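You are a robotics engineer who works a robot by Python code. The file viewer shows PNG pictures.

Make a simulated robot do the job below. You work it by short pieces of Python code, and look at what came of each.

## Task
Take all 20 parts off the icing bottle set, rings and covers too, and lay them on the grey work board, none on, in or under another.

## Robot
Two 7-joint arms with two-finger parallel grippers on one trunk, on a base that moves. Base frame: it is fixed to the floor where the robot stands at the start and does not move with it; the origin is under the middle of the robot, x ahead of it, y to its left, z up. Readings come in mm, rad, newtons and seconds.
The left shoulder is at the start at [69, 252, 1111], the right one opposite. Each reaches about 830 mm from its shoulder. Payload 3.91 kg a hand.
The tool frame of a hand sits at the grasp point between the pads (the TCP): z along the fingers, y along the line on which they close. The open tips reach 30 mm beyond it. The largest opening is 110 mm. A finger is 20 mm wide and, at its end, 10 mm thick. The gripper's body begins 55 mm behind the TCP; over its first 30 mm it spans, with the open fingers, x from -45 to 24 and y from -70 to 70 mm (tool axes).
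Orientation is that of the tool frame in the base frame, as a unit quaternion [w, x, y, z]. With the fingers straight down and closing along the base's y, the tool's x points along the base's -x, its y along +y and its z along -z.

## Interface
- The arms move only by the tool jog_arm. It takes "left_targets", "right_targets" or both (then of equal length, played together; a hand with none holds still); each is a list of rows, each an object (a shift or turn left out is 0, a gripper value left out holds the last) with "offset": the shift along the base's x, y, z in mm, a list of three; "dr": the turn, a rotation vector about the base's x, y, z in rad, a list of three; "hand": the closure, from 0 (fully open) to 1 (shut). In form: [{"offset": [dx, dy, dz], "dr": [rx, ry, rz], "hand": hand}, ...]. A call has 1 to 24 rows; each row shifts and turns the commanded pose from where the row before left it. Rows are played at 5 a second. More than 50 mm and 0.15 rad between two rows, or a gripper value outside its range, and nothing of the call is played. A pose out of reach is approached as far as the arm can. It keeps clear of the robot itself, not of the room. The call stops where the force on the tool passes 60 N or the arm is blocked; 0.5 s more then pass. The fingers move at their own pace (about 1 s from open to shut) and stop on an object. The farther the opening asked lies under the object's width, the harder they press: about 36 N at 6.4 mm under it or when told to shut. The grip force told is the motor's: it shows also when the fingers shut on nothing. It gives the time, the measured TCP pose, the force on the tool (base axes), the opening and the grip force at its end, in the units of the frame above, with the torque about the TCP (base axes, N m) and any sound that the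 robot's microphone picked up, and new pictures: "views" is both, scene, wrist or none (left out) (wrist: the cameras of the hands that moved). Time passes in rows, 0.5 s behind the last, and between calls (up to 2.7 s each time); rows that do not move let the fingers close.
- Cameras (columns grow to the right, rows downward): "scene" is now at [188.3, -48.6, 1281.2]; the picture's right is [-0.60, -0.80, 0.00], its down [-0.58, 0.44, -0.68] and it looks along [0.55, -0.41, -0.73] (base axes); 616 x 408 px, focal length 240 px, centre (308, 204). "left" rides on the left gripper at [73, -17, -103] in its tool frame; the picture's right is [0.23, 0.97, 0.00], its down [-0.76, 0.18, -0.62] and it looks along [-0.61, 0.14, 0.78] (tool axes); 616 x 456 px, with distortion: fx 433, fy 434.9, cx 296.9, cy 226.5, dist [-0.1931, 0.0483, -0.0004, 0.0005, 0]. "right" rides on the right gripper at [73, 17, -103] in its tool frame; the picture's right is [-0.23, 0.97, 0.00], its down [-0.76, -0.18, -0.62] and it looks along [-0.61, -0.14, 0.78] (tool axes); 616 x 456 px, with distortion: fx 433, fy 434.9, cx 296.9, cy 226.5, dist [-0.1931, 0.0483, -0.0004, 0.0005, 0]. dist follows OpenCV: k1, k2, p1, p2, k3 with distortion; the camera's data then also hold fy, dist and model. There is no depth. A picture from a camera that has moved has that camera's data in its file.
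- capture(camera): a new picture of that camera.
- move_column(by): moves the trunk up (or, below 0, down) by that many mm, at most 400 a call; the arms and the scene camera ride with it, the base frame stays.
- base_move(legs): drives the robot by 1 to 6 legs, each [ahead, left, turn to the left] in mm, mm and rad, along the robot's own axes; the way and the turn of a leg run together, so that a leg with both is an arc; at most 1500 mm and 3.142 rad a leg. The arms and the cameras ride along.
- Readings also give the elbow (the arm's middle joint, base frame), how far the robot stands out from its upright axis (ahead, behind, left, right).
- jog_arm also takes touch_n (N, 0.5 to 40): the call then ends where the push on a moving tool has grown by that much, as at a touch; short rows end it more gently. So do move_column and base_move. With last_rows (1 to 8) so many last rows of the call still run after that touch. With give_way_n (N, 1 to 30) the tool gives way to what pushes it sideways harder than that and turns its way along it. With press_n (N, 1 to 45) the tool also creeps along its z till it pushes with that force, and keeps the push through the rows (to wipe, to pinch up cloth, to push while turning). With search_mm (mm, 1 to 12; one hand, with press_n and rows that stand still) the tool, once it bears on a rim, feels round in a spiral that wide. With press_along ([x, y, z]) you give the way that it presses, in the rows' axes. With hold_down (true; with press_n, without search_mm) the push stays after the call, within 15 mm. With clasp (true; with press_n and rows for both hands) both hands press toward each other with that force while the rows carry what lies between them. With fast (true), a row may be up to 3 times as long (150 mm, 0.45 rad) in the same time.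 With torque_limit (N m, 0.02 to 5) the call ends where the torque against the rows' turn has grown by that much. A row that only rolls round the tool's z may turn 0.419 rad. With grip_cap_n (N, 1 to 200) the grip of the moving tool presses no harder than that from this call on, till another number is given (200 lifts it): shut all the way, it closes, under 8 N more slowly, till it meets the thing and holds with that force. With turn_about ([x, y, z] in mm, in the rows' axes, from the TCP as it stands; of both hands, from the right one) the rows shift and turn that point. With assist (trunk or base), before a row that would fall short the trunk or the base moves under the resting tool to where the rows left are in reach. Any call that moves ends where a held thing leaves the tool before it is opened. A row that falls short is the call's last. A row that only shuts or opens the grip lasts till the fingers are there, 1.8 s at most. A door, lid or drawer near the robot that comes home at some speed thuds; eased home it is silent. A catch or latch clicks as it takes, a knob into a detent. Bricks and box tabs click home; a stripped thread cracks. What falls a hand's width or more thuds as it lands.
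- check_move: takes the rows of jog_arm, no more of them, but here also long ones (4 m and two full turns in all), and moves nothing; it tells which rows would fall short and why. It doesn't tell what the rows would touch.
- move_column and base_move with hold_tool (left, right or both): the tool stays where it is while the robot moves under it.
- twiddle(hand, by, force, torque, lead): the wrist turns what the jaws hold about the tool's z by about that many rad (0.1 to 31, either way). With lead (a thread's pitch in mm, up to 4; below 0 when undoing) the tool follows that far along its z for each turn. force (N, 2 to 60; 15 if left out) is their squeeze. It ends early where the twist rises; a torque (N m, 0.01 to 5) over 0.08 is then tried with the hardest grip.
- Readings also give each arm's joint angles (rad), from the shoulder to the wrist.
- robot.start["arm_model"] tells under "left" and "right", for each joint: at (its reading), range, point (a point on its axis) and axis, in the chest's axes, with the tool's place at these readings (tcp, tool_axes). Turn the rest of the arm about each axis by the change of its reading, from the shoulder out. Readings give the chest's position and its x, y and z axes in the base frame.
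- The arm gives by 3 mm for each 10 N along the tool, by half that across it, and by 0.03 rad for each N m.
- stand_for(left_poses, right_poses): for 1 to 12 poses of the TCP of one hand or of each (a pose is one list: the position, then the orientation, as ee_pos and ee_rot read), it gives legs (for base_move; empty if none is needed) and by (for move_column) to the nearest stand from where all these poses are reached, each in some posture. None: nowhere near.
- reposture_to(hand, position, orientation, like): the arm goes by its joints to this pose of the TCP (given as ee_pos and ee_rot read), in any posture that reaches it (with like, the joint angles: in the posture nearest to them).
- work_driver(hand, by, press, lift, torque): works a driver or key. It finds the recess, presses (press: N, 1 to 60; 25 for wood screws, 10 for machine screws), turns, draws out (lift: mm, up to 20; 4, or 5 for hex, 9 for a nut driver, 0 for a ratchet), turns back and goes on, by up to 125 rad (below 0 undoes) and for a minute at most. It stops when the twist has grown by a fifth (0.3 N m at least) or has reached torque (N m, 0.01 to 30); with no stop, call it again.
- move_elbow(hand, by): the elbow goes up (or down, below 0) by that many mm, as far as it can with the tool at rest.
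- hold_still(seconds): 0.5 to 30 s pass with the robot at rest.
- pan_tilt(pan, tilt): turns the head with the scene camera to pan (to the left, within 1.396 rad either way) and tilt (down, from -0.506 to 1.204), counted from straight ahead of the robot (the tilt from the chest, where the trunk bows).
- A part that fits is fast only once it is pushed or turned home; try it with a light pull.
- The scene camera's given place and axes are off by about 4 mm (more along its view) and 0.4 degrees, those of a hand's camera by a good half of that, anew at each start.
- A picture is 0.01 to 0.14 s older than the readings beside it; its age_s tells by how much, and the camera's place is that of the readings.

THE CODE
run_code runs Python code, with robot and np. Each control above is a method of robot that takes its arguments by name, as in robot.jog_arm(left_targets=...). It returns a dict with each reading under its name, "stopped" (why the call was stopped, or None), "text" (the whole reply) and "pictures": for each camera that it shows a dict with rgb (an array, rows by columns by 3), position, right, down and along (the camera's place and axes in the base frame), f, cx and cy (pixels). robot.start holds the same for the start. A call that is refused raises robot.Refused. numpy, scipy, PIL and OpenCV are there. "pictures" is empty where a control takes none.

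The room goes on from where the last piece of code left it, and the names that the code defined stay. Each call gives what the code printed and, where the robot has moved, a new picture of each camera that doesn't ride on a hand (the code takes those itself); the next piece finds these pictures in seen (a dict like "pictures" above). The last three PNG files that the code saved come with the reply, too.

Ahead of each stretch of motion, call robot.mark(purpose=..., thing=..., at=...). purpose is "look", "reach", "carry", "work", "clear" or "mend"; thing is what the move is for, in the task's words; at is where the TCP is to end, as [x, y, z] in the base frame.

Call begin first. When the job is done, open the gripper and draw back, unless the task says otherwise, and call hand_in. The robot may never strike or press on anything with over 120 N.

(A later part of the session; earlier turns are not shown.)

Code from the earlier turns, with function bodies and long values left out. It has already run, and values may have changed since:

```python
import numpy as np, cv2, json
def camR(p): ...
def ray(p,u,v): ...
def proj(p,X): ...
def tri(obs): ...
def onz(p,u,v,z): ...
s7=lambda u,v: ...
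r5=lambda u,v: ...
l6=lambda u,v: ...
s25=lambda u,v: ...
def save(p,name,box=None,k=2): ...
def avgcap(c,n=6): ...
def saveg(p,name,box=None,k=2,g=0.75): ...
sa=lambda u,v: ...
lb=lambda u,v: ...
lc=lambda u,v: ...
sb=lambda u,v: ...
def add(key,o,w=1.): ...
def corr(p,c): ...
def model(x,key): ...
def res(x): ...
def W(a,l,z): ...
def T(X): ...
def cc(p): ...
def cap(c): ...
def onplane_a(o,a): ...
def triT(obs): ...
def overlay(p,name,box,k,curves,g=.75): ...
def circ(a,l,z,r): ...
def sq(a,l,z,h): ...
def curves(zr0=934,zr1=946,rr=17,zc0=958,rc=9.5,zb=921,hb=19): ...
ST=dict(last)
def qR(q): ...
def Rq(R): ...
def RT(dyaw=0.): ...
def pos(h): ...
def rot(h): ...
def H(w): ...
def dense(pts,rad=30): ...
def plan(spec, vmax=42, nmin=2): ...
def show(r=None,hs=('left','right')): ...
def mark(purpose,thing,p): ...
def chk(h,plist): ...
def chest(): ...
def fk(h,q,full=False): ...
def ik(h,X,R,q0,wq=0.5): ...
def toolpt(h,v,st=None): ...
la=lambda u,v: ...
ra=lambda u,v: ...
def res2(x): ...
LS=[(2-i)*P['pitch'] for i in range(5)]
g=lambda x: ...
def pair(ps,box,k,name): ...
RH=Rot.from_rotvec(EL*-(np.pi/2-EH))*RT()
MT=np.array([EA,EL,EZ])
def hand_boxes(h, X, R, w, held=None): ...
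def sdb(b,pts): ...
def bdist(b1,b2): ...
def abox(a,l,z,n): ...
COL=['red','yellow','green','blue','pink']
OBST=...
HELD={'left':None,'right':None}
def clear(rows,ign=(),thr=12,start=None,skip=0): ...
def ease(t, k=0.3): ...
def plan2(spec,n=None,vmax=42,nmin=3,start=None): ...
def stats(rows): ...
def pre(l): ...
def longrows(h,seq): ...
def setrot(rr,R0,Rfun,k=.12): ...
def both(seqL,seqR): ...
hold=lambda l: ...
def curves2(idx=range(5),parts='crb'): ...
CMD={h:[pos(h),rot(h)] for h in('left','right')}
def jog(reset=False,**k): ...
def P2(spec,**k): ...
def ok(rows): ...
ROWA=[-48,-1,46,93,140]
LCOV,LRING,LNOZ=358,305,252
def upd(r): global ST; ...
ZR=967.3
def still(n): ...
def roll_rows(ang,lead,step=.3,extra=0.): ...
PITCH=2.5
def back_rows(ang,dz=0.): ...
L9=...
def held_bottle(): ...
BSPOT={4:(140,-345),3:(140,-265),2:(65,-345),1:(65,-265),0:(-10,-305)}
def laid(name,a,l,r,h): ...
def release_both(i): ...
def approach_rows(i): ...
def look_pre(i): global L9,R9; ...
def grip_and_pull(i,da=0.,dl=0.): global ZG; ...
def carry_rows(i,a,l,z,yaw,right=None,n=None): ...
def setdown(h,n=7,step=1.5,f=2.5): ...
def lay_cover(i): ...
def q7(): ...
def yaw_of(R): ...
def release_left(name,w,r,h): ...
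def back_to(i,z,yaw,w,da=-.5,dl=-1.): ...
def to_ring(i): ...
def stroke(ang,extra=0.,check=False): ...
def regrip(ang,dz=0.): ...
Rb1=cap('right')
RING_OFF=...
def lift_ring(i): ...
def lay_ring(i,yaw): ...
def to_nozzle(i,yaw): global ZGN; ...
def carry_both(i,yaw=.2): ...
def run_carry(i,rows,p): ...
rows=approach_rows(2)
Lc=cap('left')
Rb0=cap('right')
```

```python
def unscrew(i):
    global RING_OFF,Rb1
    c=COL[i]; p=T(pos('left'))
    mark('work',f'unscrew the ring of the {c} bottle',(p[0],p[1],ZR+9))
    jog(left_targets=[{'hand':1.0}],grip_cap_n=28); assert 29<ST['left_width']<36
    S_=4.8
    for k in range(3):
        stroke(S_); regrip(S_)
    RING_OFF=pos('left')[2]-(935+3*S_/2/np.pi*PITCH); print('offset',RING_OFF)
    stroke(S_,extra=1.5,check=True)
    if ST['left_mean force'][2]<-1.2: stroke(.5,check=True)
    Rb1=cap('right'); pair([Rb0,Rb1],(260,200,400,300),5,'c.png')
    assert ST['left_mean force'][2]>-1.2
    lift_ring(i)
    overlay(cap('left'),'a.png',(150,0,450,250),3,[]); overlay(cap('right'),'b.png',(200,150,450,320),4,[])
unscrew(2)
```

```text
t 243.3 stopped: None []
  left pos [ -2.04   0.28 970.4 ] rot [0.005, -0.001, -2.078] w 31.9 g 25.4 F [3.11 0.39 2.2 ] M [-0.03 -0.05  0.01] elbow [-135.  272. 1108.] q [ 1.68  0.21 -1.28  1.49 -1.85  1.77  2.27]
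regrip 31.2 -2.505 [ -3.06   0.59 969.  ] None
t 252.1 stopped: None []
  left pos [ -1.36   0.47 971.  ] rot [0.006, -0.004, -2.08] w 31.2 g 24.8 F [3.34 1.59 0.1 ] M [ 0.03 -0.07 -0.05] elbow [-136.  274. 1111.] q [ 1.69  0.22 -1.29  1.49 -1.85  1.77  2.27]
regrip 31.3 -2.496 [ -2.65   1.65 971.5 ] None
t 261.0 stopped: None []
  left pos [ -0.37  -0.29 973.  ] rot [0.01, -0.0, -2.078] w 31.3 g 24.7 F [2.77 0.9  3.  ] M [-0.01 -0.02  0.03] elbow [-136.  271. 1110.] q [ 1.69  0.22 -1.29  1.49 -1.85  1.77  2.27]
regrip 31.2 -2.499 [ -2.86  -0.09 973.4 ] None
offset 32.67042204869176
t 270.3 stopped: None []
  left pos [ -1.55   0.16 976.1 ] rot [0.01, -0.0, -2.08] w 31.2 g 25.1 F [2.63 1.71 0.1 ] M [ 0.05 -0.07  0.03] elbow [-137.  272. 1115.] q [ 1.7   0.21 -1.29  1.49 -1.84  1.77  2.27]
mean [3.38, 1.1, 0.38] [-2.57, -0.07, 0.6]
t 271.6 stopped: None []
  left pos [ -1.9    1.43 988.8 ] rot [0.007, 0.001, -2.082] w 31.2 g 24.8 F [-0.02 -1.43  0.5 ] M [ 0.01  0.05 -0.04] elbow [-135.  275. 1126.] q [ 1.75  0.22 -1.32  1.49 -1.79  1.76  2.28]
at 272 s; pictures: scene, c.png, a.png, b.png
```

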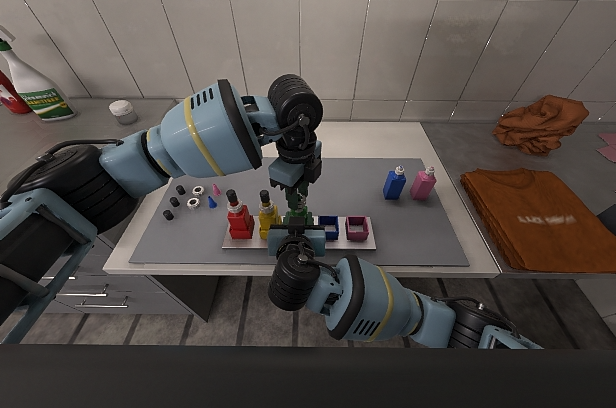

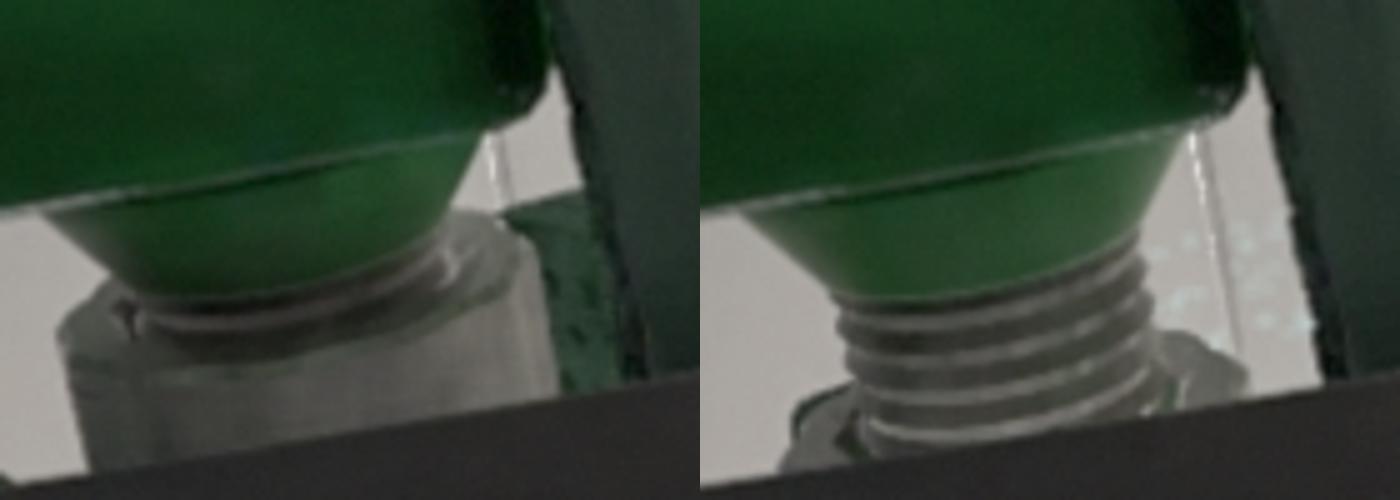

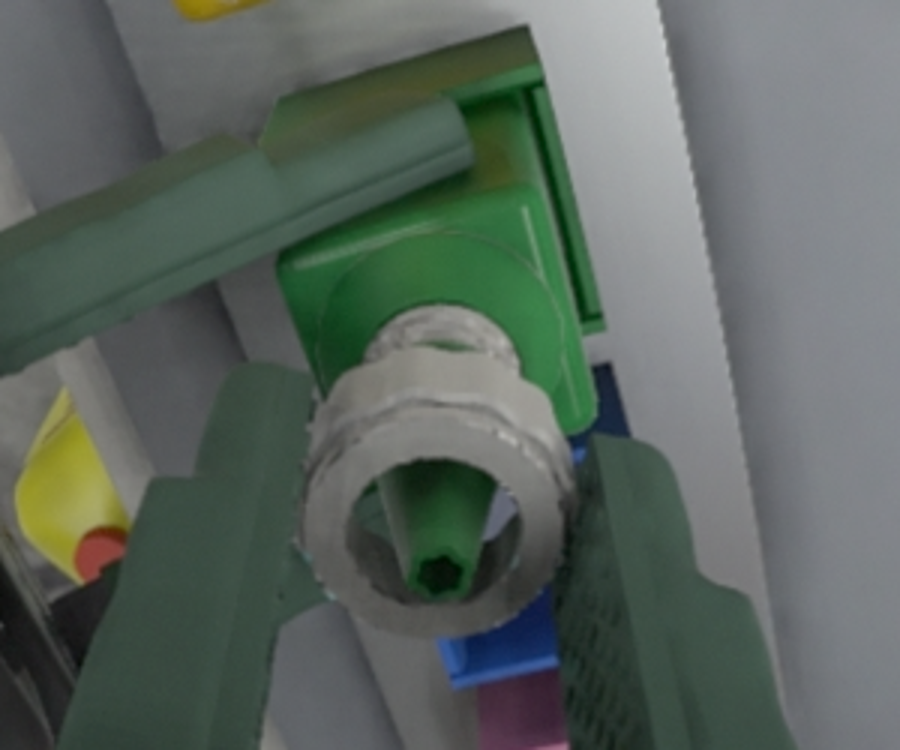

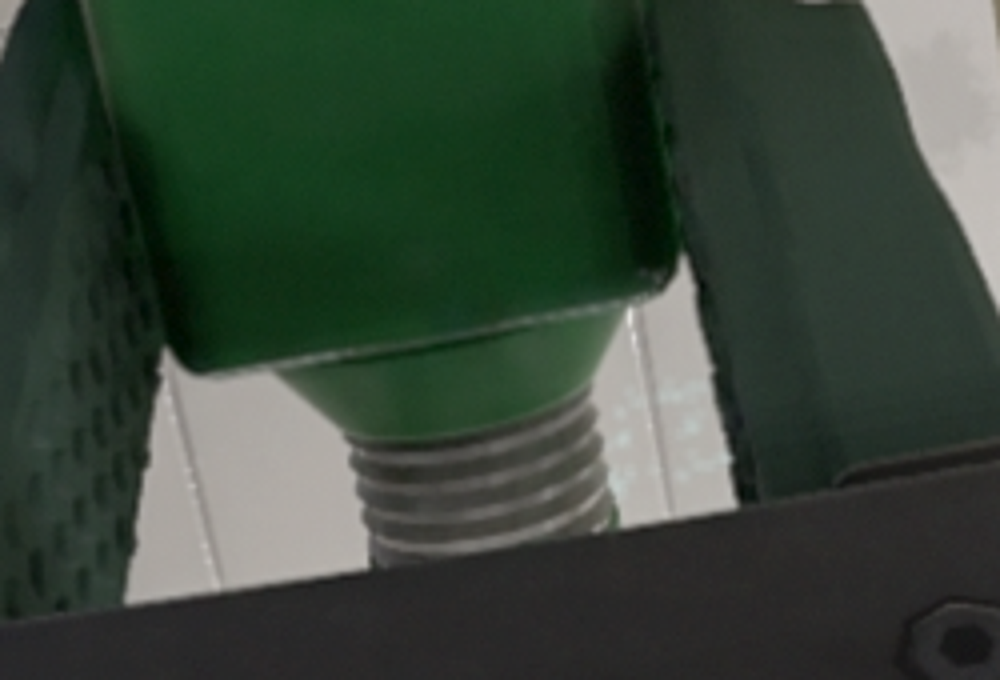

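```python
lay_ring(2,np.pi)
La=cap('left')
to_nozzle(2,np.pi)
overlay(La,'a.png',(0,0,616,456),2,[]); overlay(cap('left'),'b.png',(150,0,450,280),3,[])
```

```text
left_targets 18 step 42.8 turn 0.109
t 277.3 stopped: stopped in row 6 (left hand): the force on the tool changed by as much as was asked; the commanded pose now lies on the row's line, as far along as the tool got []
  left pos [ 44.2 304.6 861.8] rot [0.007, -0.005, 3.139] w 31.2 g 24.9 F [0.  0.  0.8] M [-0.01 -0.01  0.01] elbow [-223.  452. 1103.] q [ 1.6   0.81 -1.43  1.4  -1.79  1.43  0.59]
left_targets 18 step 43.7 turn 0.006
t 281.9 stopped: None []
  left pos [  1.16  -2.02 976.4 ] rot [0.002, 0.007, 3.139] w 33.6 g 0.1 F [ 0.51 -0.65 -0.6 ] M [0.02 0.02 0.01] elbow [-133.  277. 1140.] q [ 1.79  0.23 -1.42  1.47 -1.73  1.67  1.21]
at 282 s; pictures: scene, a.png, b.png
```

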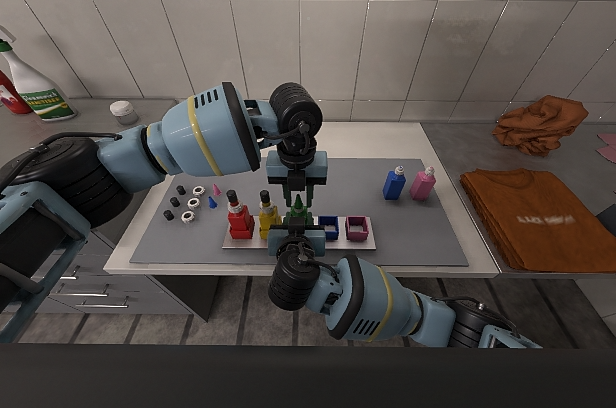

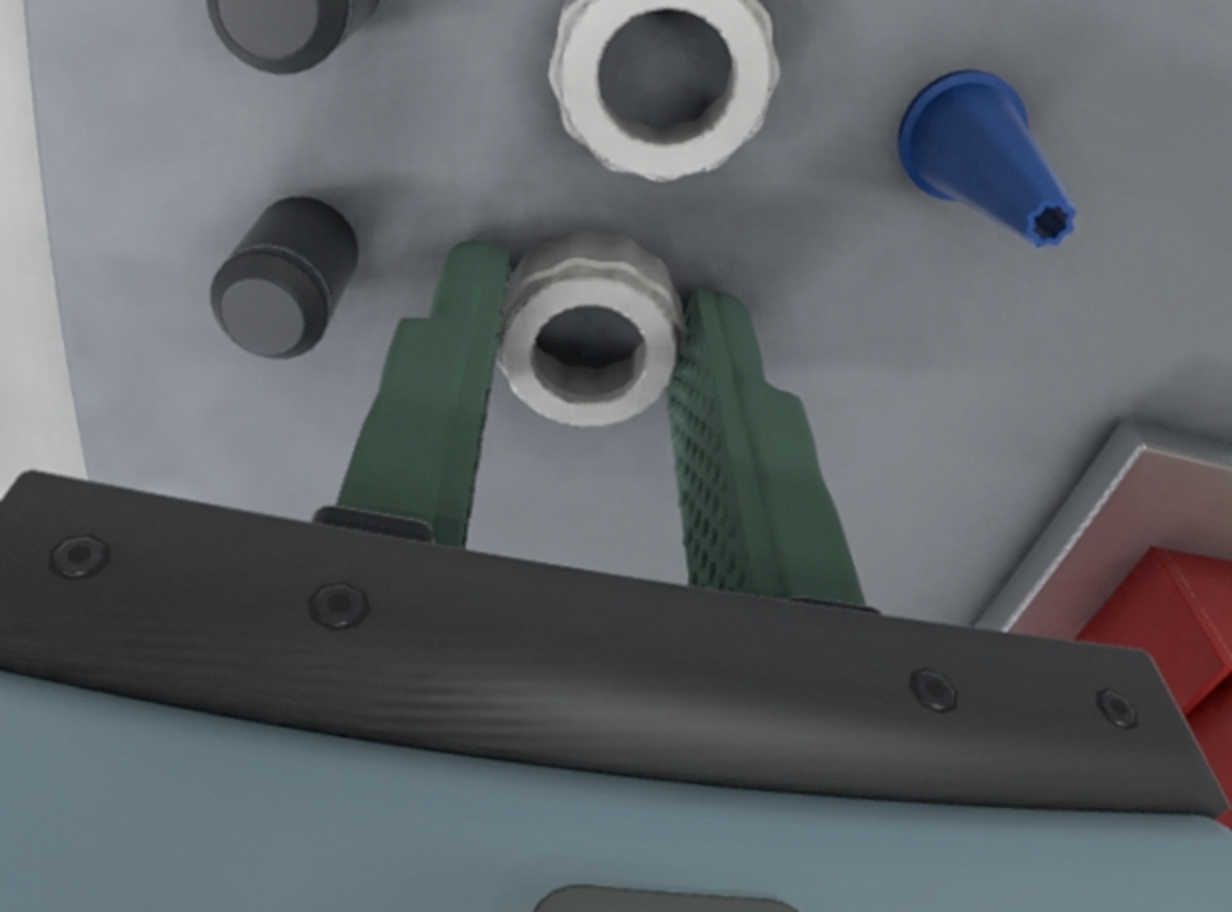

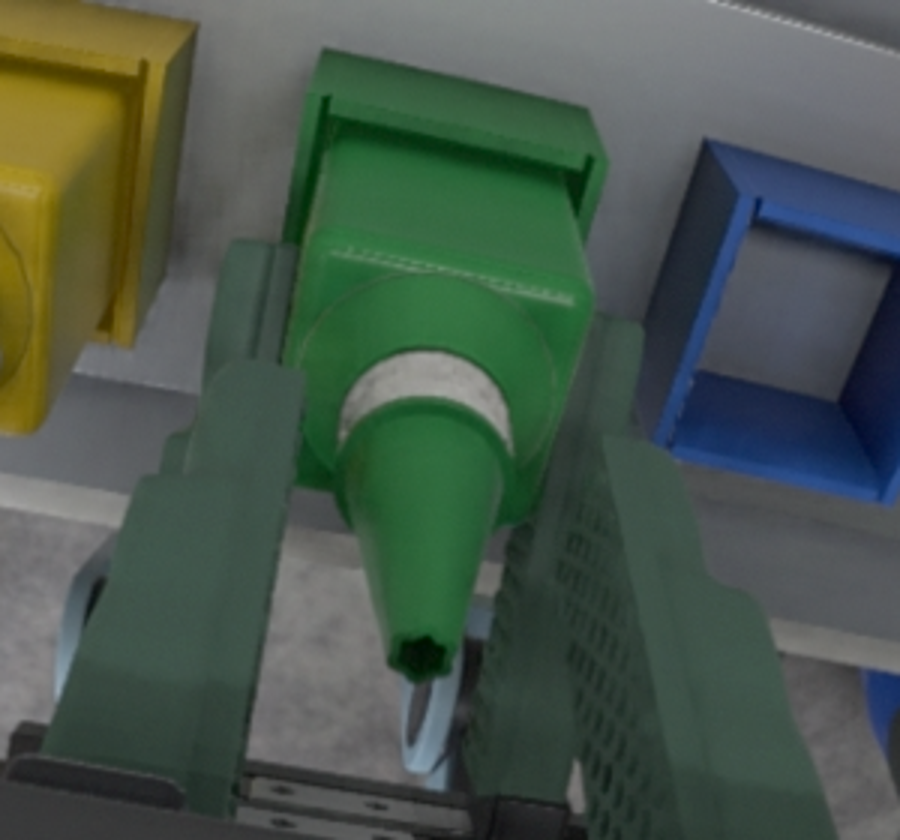

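```python
def carry_both(i,yaw,tip_px=None):
    c=COL[i]; row={'hand':1.0}; rr=[row]
    if tip_px is not None:
        tip=onz(cc(cap('left')),tip_px[0],tip_px[1],980); d=tip-toolpt('left',[0,0,-2]); d[2]=978.-pos('left')[2]
        print('correction',MT@d)
        if np.linalg.norm(d)>1.2:
            assert np.linalg.norm(d)<5
            rr=[{'offset':[float(v) for v in d],'hand':H(28)},row]
    jog(left_targets=rr,grip_cap_n=12); show()
    assert 14<ST['left_width']<21
    zn=pos('left')[2]-115.8; zb=pos('right')[2]-12.5
    for k in('nozzle ','neck ','bottle '): OBST.pop(k+c,None)
    HELD['left']=(np.array([0,0,15.]),np.eye(3),np.array([11,11,18.])); HELD['right']=held_bottle()
    cr=T(CMD['right'][0]); ba,bl=BSPOT[i]; ta=ba-20.5
    if ba>30: pts=[(cr[0],cr[1],cr[2]+75),(cr[0]+10,max(bl+40,-270),cr[2]+68),(ta,bl,cr[2]+45),(ta,bl,zb+4.5)]; rad=[25,60,35]
    else: pts=[(cr[0],cr[1],cr[2]+75),(ta,bl,cr[2]+65),(ta,bl,zb+4.5)]; rad=[25,55]
    rows=carry_rows(i,ROWA[i],LNOZ,zn+4,yaw,right=dict(pts=pts,rad=rad,R=RH,tspan=(.17,1)),n=24)
    stats(rows); clear(rows,thr=14,ign=('plate','table','socket '+c),skip=3)
    cum=np.cumsum([MT@np.array(r['offset']) for r in rows['right_targets']],0)
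    print('bottle height when it first moves aside',cum[np.argmax(np.linalg.norm(cum[:,:2],axis=1)>.8)-1:][:2].round(1))
    return rows,(ta,bl,zb)
rows,p=carry_both(2,np.pi,(290,219.3))
overlay(cap('left'),'a.png',(150,0,450,280),3,[])
```

```text
correction [-2.02  0.14  1.6 ]
t 283.6 stopped: None []
  left pos [ -0.54  -1.14 978.5 ] rot [0.001, -0.003, -3.14] w 17.1 g 9.6 F [ 0.38  0.39 -0.4 ] M [0.04 0.01 0.01] elbow [-134.  277. 1143.] q [ 1.8   0.23 -1.42  1.48 -1.73  1.67  1.23]
  right pos [-20.14  -0.84 910.9 ] rot [-0.001, -1.138, -0.002] w 39.8 g 21.0 F [ 0.57 -0.3   0.  ] M [ 0.01  0.01 -0.02] elbow [-258. -295.  922.] q [ 1.    0.14 -1.26  1.87 -0.45 -1.57  1.23]
left_targets 24 step 29.5 turn 0.0
right_targets 24 step 37.1 turn 0.0
   near ('L-R', 'held', 'held') (12.8, 3)
bottle height when it first moves aside [[-0.  -0.  43.7]
 [ 0.2 -4.5 66.6]]
at 284 s; pictures: scene, a.png
```

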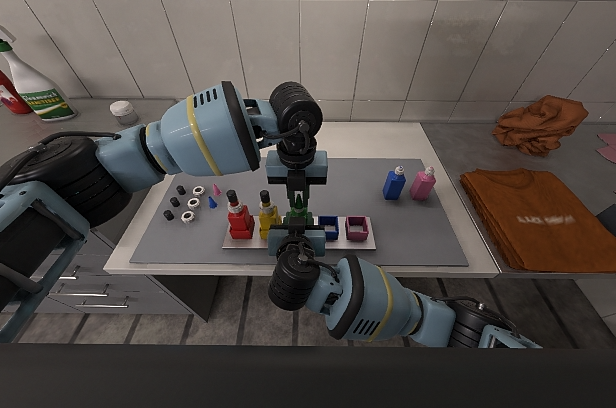

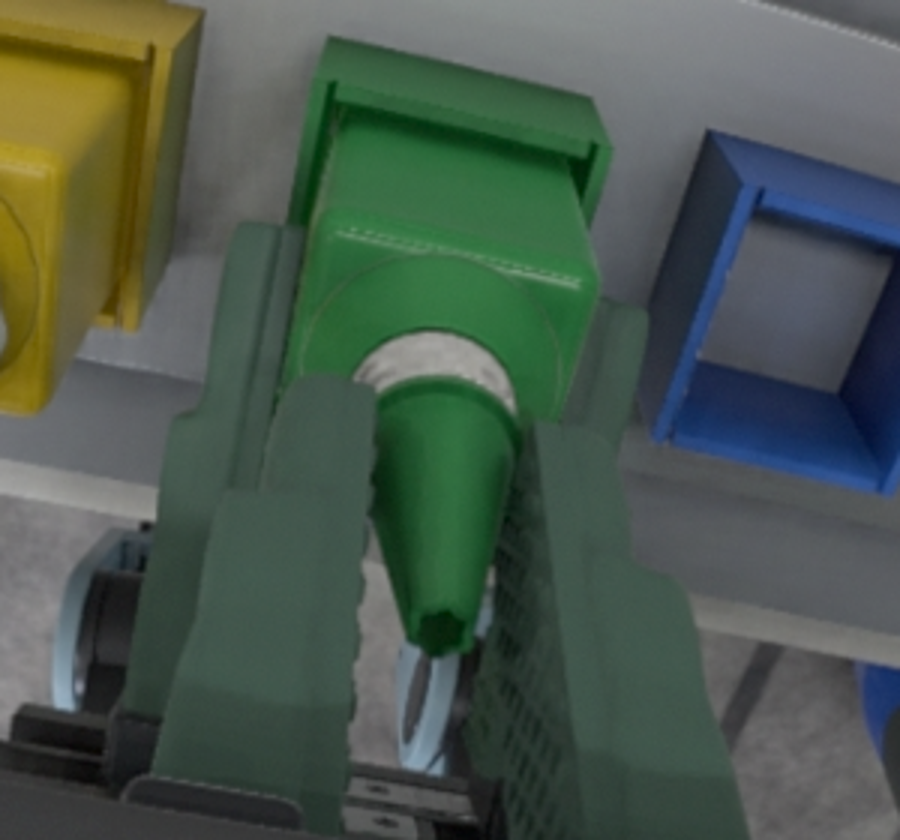

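```python
run_carry(2,rows,p)
```

```text
t 288.7 stopped: None []
  left pos [ 47.   252.04 865.6 ] rot [0.001, -0.003, -3.138] w 17.1 g 10.3 F [-0.42 -0.29 -0.6 ] M [ 0.02  0.01 -0.01] elbow [-203.  425. 1103.] q [ 1.61  0.72 -1.44  1.43 -1.8   1.45  0.7 ]
  right pos [  44.65 -345.28  901.8 ] rot [0.001, -1.138, -0.002] w 39.8 g 21.3 F [-0.54 -0.02 -2.7 ] M [0.02 0.06 0.01] elbow [-359. -545. 1016.] q [ 0.78  1.01 -0.8   2.01 -0.06 -0.85  1.23]
t 290.4 stopped: stopped in row 6 (left hand): the force on the tool changed by as much as was asked; the commanded pose now lies on the row's line, as far along as the tool got []
  left pos [ 45.84 252.18 862.9 ] rot [0.001, -0.003, -3.14] w 17.1 g 9.6 F [0.  0.  0.4] M [ 0.04 -0.01  0.03] elbow [-206.  425. 1098.] q [ 1.61  0.72 -1.44  1.42 -1.81  1.44  0.7 ]
t 292.0 stopped: stopped in row 5 (right hand): the force on the tool changed by as much as was asked; the commanded pose now lies on the row's line, as far along as the tool got []
  right pos [  44.01 -345.56  898.6 ] rot [0.001, -1.138, 0.0] w 39.8 g 21.7 F [-0.12  0.27  0.1 ] M [0.   0.   0.01] elbow [-362. -544. 1014.] q [ 0.77  1.   -0.8   2.   -0.07 -0.85  1.23]
at 292 s; pictures: scene, a.png, b.png
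```

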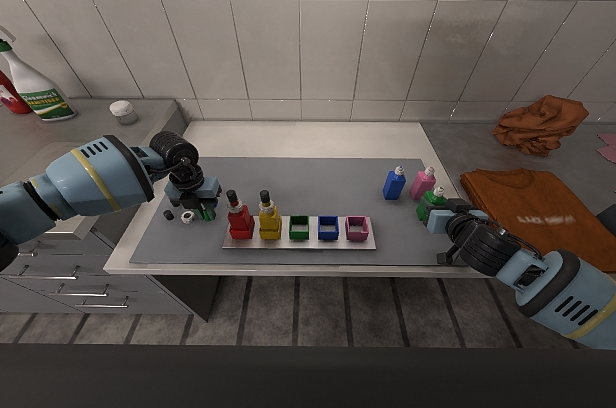

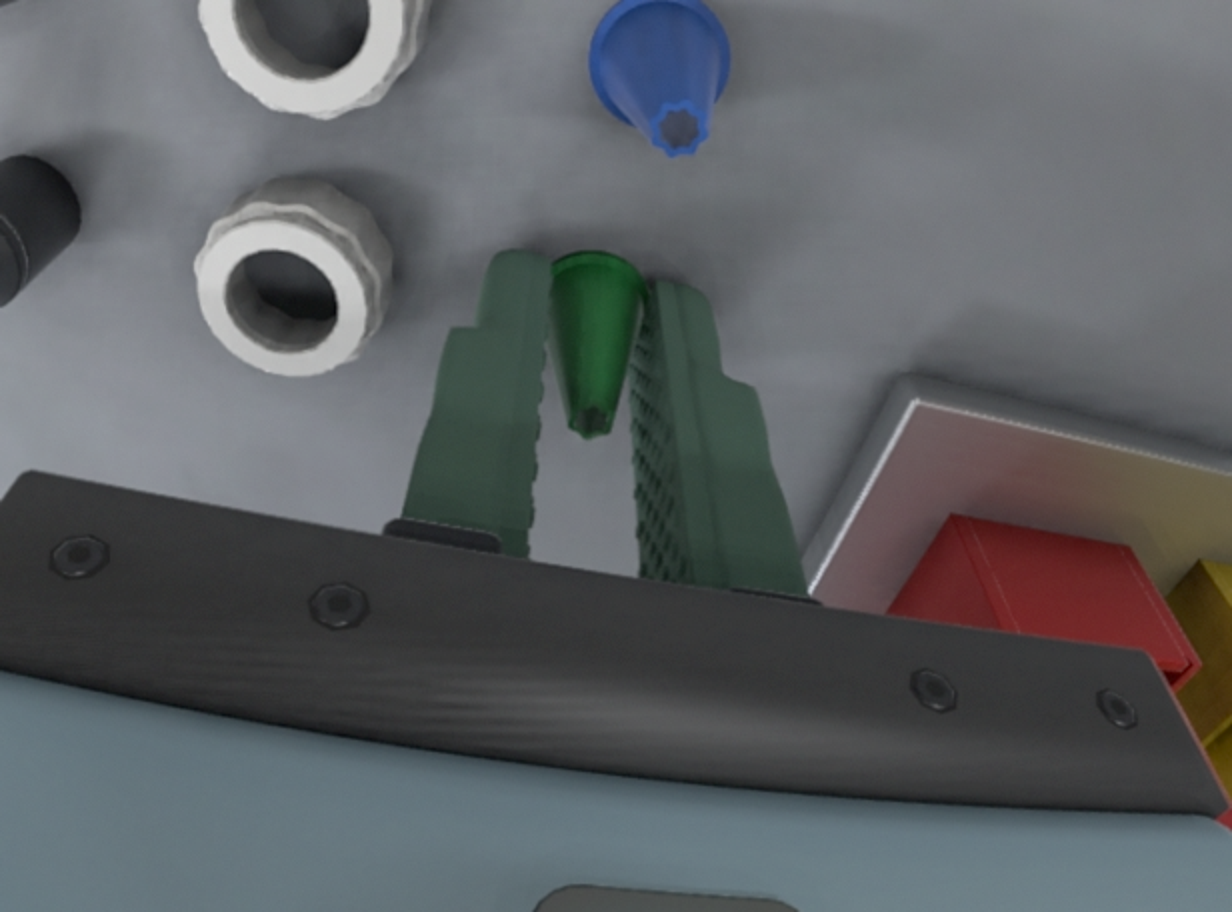

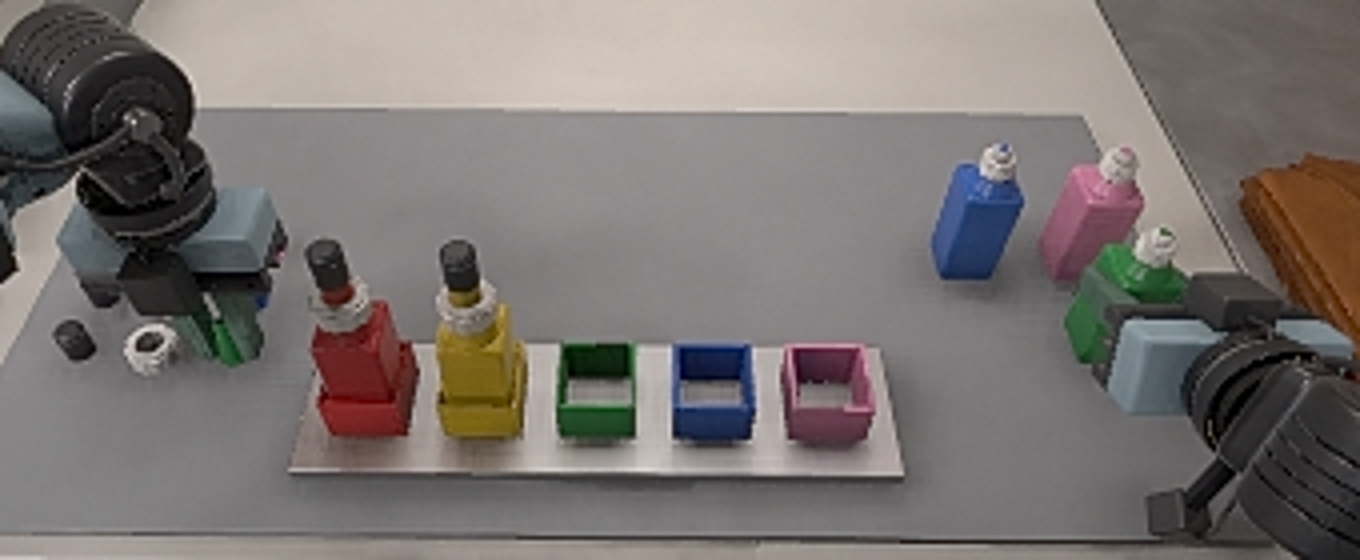

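```python
YC=2.3
release_both(2)
rows=approach_rows(1); stats(rows); clear(rows,thr=14,skip=3)
if ok(rows):
    mark('reach','yellow bottle (to hold) and its cover',hold(LS[1]))
    jog(**rows); show(); look_pre(1)
```

```text
left_targets 18 step 30.9 turn 0.094
right_targets 18 step 42.3 turn 0.0
   near ('left', 'tip', 'laid nozzle green') (5.2, 3)
   near ('right', 'tip', 'laid bottle green') (10.9, 3)
   near ('left', 'tip', 'cover yellow') (12.6, 17)
t 296.7 stopped: None []
  left pos [   0.42   72.33 1026.6 ] rot [-0.004, -0.006, 2.301] w 36.1 g 0.1 F [ 0.47  0.43 -0.5 ] M [-0.01 -0.   -0.01] elbow [-145.  339. 1168.] q [ 1.87  0.42 -1.37  1.61 -1.64  1.74  0.33]
  right pos [-65.34  73.42 924.6 ] rot [0.001, -1.138, 0.0] w 52.6 g 0.0 F [-0.4   0.15 -0.4 ] M [-0.01 -0.    0.01] elbow [-296. -210.  898.] q [ 0.86 -0.11 -1.24  1.77 -0.64 -1.62  1.12]
at 297 s; pictures: scene, a.png, b.png, c.png
```

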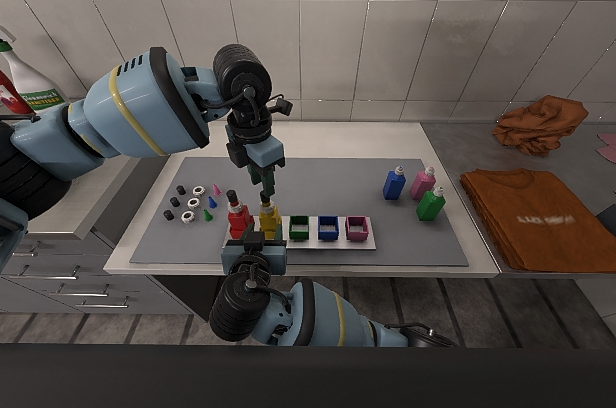

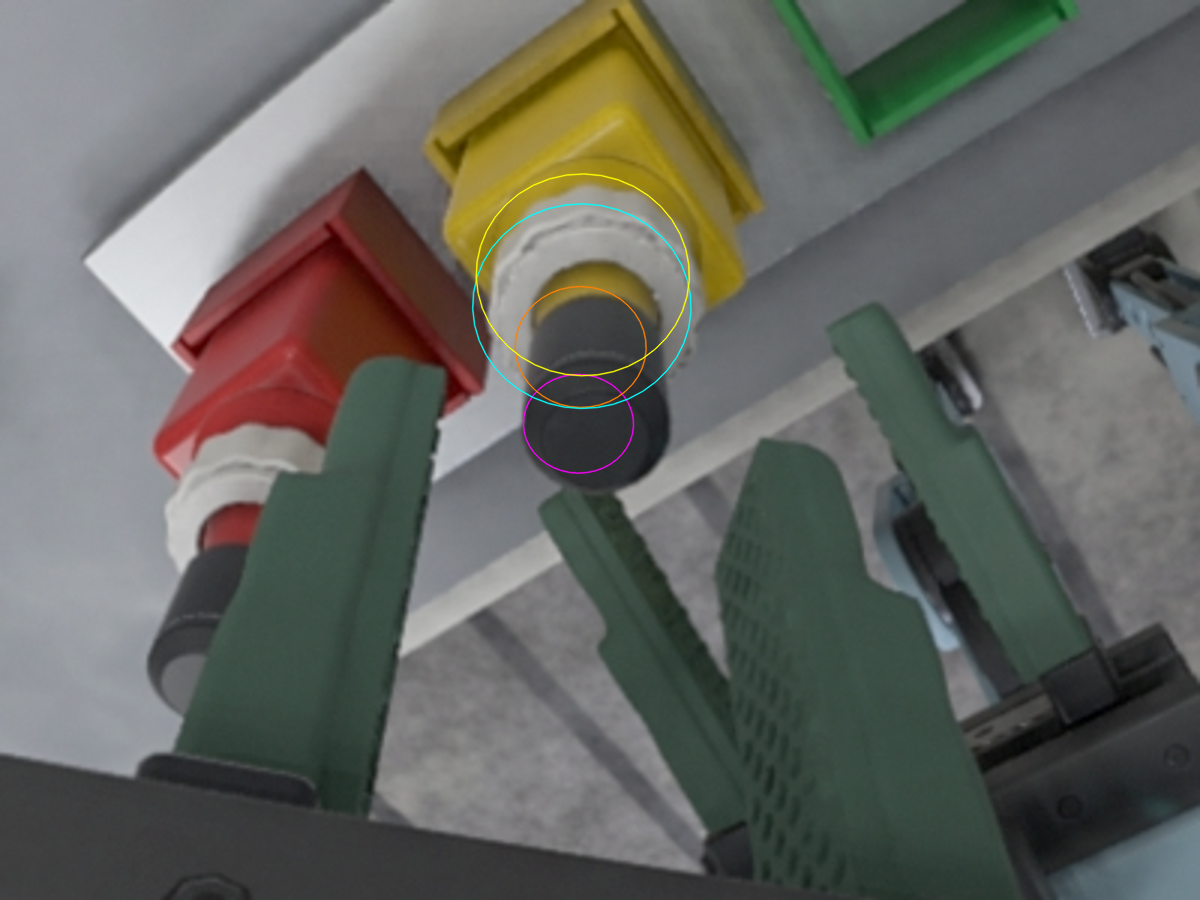

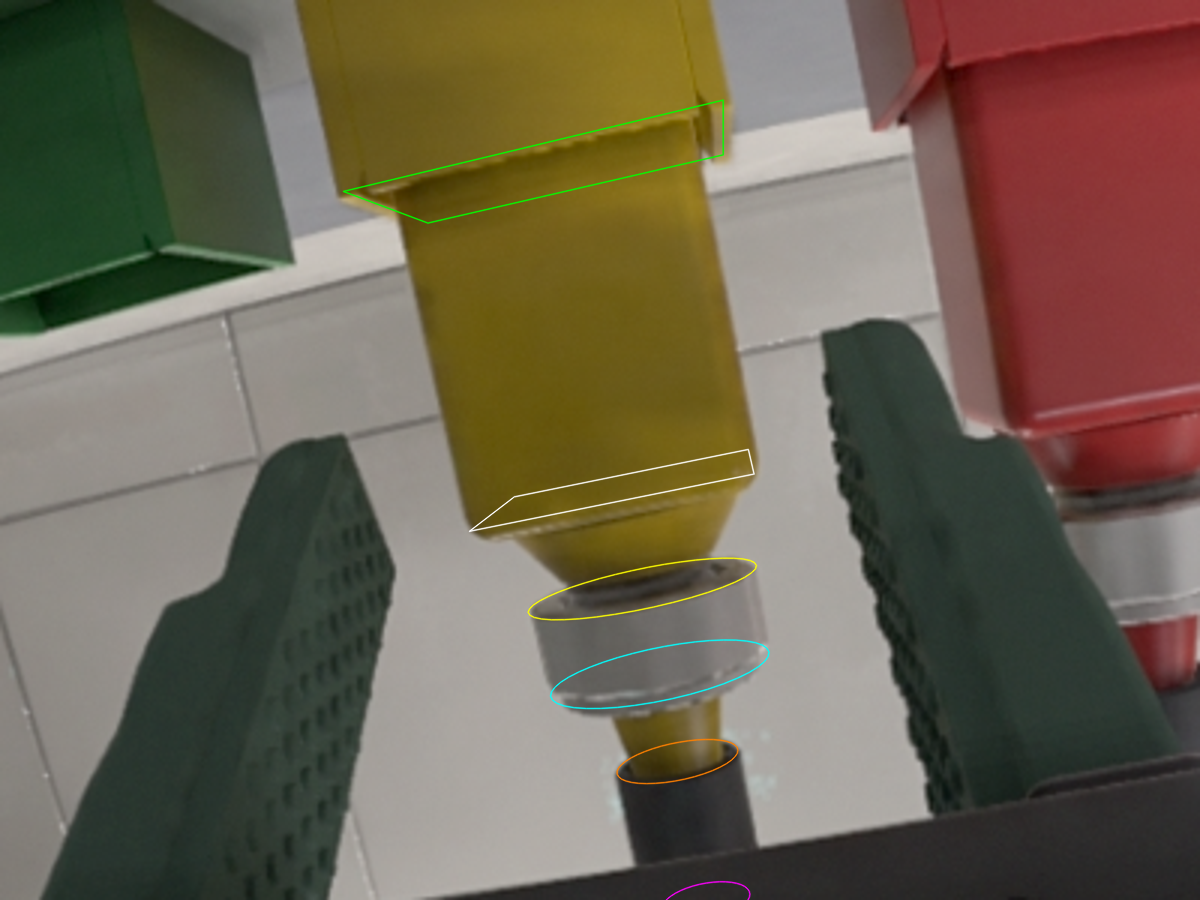

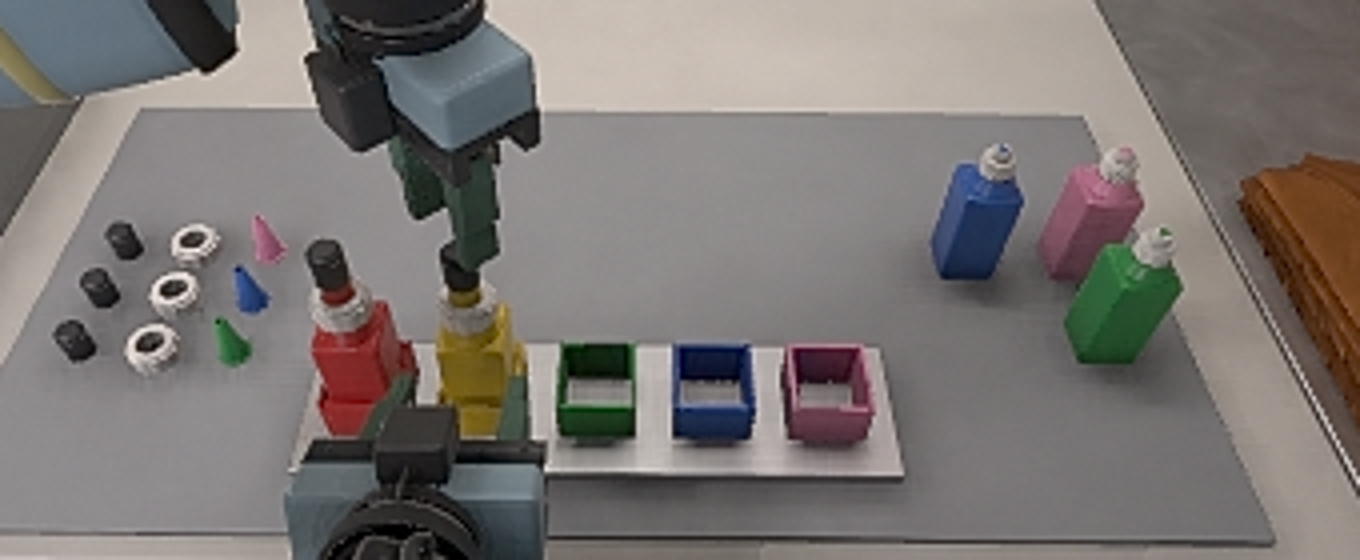

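```python
def cover_aim(i,u,v):
    X=T(onz(cc(L9),u,v,985.4)); d=X-T(toolpt('left',[0,0,pos('left')[2]-985.4])); t=T(CMD['left'][0])+d
    print('cover',X,'aim',t); return float(t[0]*.6),float((t[1]-LS[i])*.6)
da,dl=cover_aim(1,100+595/3,437/3)
grip_and_pull(1,da,dl)
Lc=cap('left')
lay_cover(1)
overlay(Lc,'a.png',(150,0,450,250),3,[]); overlay(cap('left'),'b.png',(0,0,616,456),2,[])
```

```text
cover [ -2.72  71.07 985.4 ] aim [  -3.21   70.58 1027.58]
t 298.8 stopped: None []
  left pos [ -0.41  70.98 994.9 ] rot [0.005, -0.001, 2.298] w 18.9 g 23.5 F [0.05 0.13 0.  ] M [0.04 0.03 0.  ] elbow [-149.  339. 1152.] q [ 1.82  0.43 -1.4   1.61 -1.68  1.7   0.33]
  right pos [-20.41  73.18 911.5 ] rot [0.001, -1.138, 0.0] w 39.5 g 23.4 F [ 0.21 -0.23  0.1 ] M [ 0.01 -0.02 -0.04] elbow [-280. -213.  911.] q [ 0.92 -0.1  -1.19  1.65 -0.58 -1.51  1.15]
t 300.4 stopped: None [('heard', 'pop')]
  left pos [  -0.7   71.4 1014.5] rot [0.005, 0.001, 2.298] w 18.8 g 24.0 F [0.05 0.13 0.2 ] M [-0.02  0.05  0.02] elbow [-148.  340. 1161.] q [ 1.85  0.42 -1.38  1.62 -1.65  1.73  0.33]
  right pos [-20.27  73.13 911.6 ] rot [0.0, -1.135, 0.001] w 39.5 g 23.0 F [ 0.86  0.27 -0.2 ] M [-0.03 -0.03 -0.03] elbow [-280. -213.  911.] q [ 0.92 -0.1  -1.18  1.65 -0.58 -1.51  1.15]
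left_targets 16 step 43.6 turn 0.1
   near ('left', 'finger', 'laid cover of the green bottle') (11.1, 15)
t 305.6 stopped: stopped in row 5 (left hand): the force on the tool changed by as much as was asked; the commanded pose now lies on the row's line, as far along as the tool got []
  left pos [ -0.96 358.22 862.3 ] rot [0.002, 0.003, 1.402] w 18.8 g 23.5 F [-0.03 -0.67 -0.2 ] M [-0.05  0.01 -0.01] elbow [-270.  495. 1118.] q [ 1.58  1.   -1.45  1.57 -1.77  1.39 -1.18]
at 306 s; pictures: scene, a.png, b.png
```

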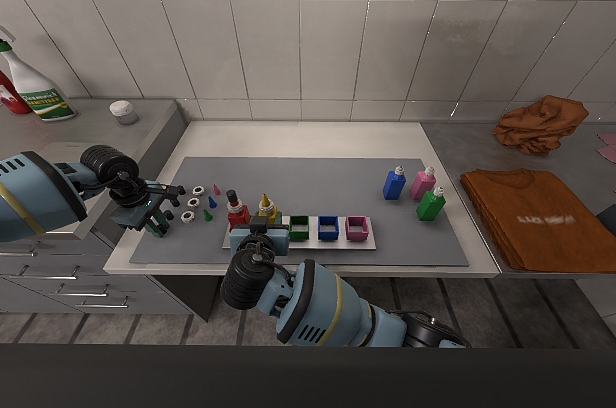

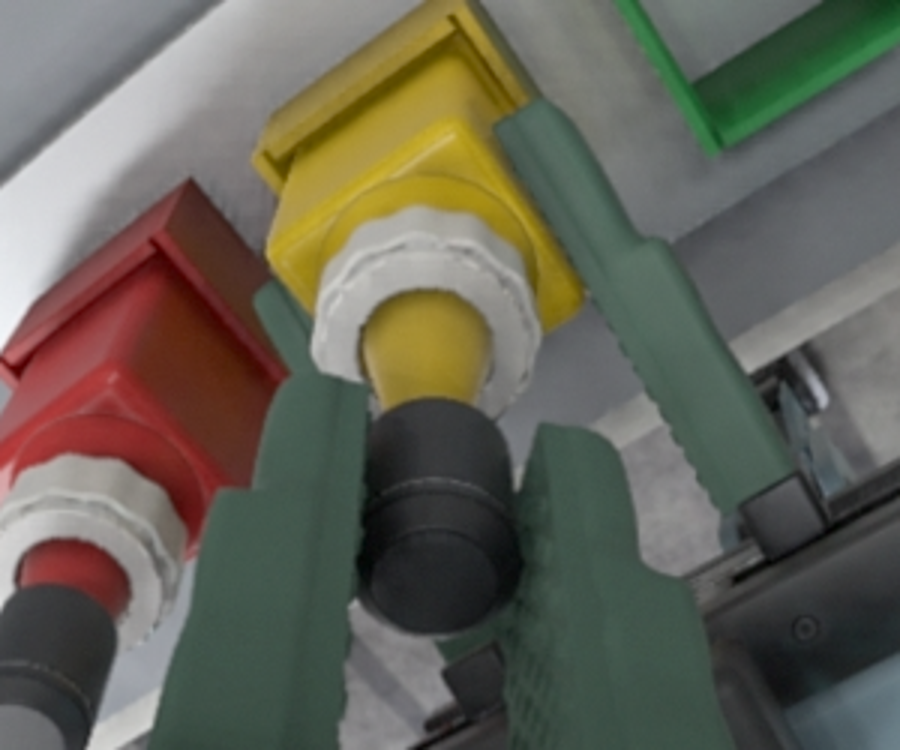

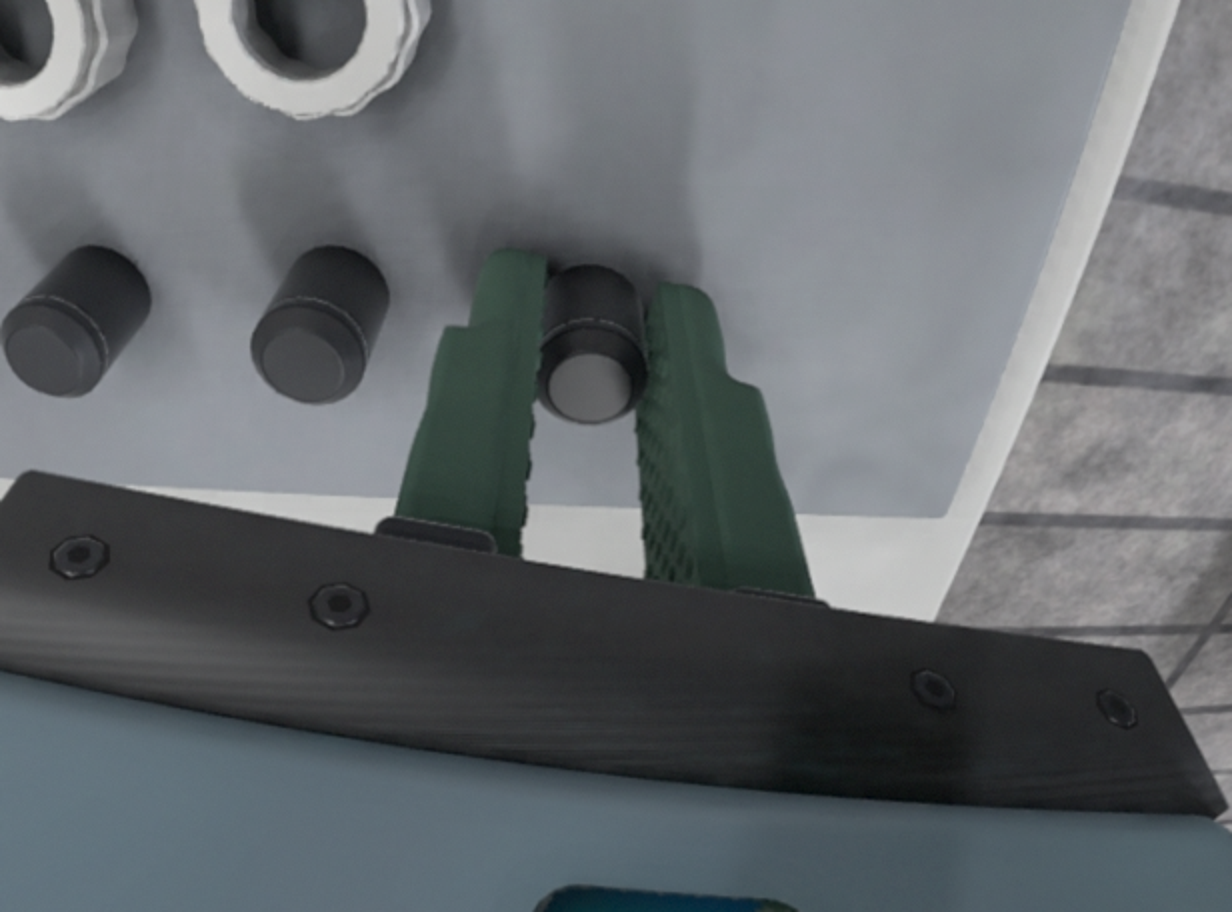

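```python
to_ring(1)
Lr=cap('left'); overlay(Lr,'a.png',(0,0,616,456),2,[]); Rb0=cap('right')
```

```text
left_targets 21 step 36.6 turn 0.131
t 310.6 stopped: None []
  left pos [  0.47  72.46 966.7 ] rot [-0.0, 0.002, -0.598] w 45.8 g 0.0 F [-0.34 -0.48  0.8 ] M [0.   0.   0.01] elbow [-151.  341. 1142.] q [ 1.8   0.43 -1.46  1.61 -1.7   1.63 -2.58]
  right pos [-20.23  73.04 911.6 ] rot [0.0, -1.135, 0.001] w 39.5 g 23.3 F [-0.44  0.24  0.4 ] M [ 0.02 -0.05 -0.03] elbow [-280. -213.  911.] q [ 0.92 -0.1  -1.18  1.65 -0.58 -1.51  1.15]
at 311 s; pictures: scene, a.png
```

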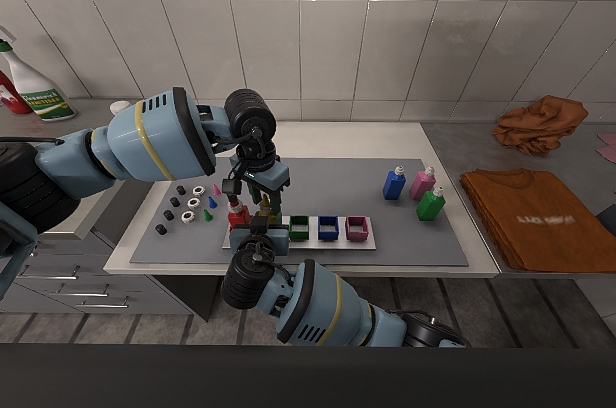

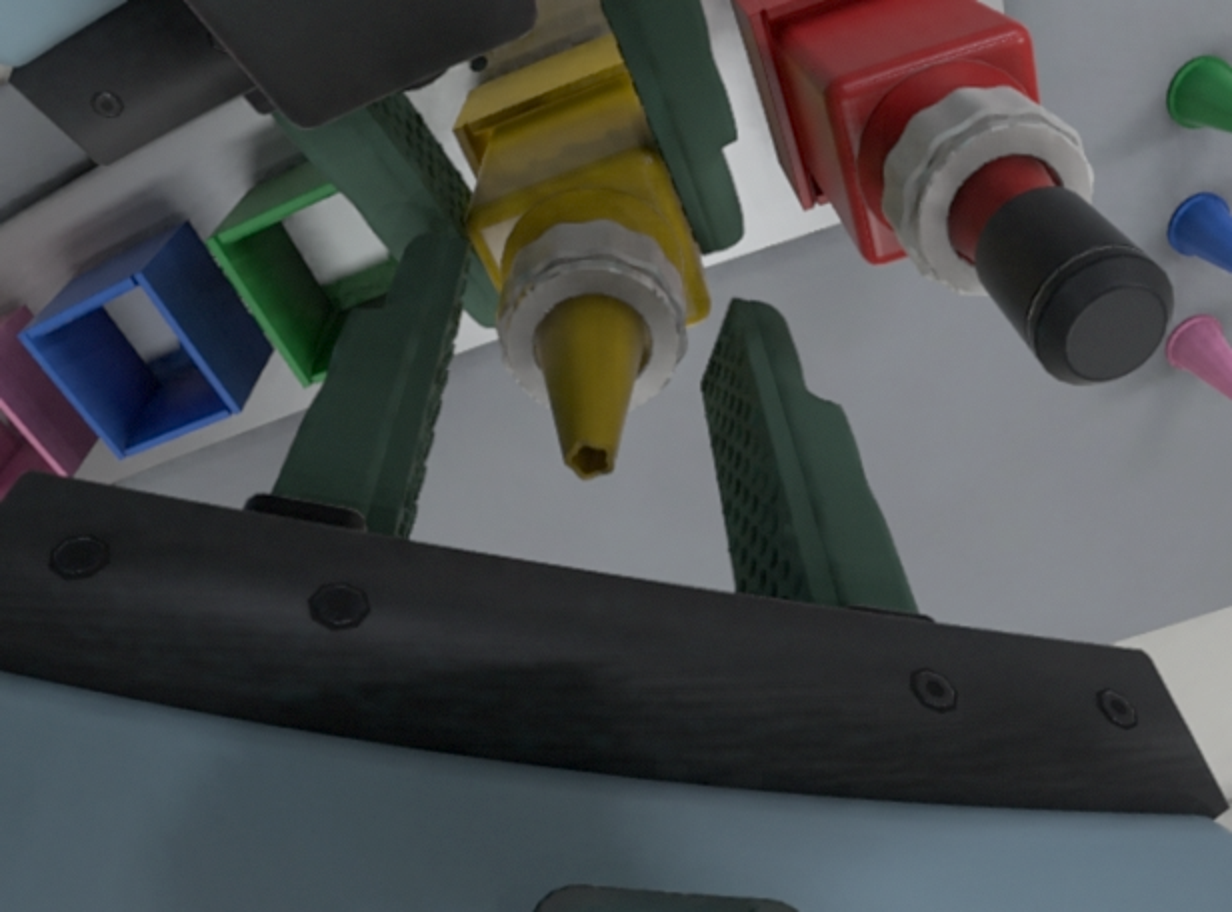

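```python
unscrew(1)
```

```text
t 316.3 stopped: None []
  left pos [ -0.19  71.73 968.8 ] rot [-0.003, 0.004, -2.08] w 32.1 g 24.9 F [-2.24 -0.12  1.1 ] M [ 0.01  0.07 -0.03] elbow [-152.  332. 1107.] q [ 1.66  0.4  -1.25  1.61 -1.83  1.78  2.2 ]
regrip 31.4 -2.573 [ -0.81  72.88 967.6 ] None
t 325.1 stopped: None []
  left pos [ -1.    72.58 971.4 ] rot [-0.005, -0.001, -2.08] w 31.1 g 24.4 F [-1.31  1.72  0.9 ] M [ 0.06  0.07 -0.01] elbow [-154.  332. 1104.] q [ 1.65  0.4  -1.24  1.61 -1.83  1.79  2.2 ]
regrip 31.0 -2.573 [ -0.38  72.41 971.  ] None
t 333.8 stopped: None []
  left pos [ -1.32  72.55 972.2 ] rot [-0.005, -0.001, -2.08] w 31.0 g 24.7 F [-1.42 -0.74  1.3 ] M [ 0.02  0.04 -0.03] elbow [-153.  336. 1108.] q [ 1.67  0.41 -1.26  1.62 -1.82  1.78  2.2 ]
regrip 31.4 -2.571 [  0.21  72.57 972.6 ] None
offset 31.870422048691808
t 342.9 stopped: None []
  left pos [ -0.84  72.21 974.2 ] rot [0.0, 0.01, -2.082] w 31.4 g 24.0 F [-0.2   0.46  0.1 ] M [-0.01  0.02  0.  ] elbow [-151.  332. 1108.] q [ 1.68  0.41 -1.27  1.61 -1.81  1.77  2.2 ]
mean [-0.34, 0.28, 0.26] [0.93, -1.02, 0.09]
t 344.2 stopped: None []
  left pos [  0.71  70.93 986.7 ] rot [0.001, 0.008, -2.084] w 31.4 g 24.4 F [-0.49  0.11  0.  ] M [ 0.01 -0.01 -0.01] elbow [-147.  337. 1127.] q [ 1.75  0.41 -1.32  1.61 -1.75  1.75  2.21]
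at 344 s; pictures: scene, c.png, a.png, b.png
```

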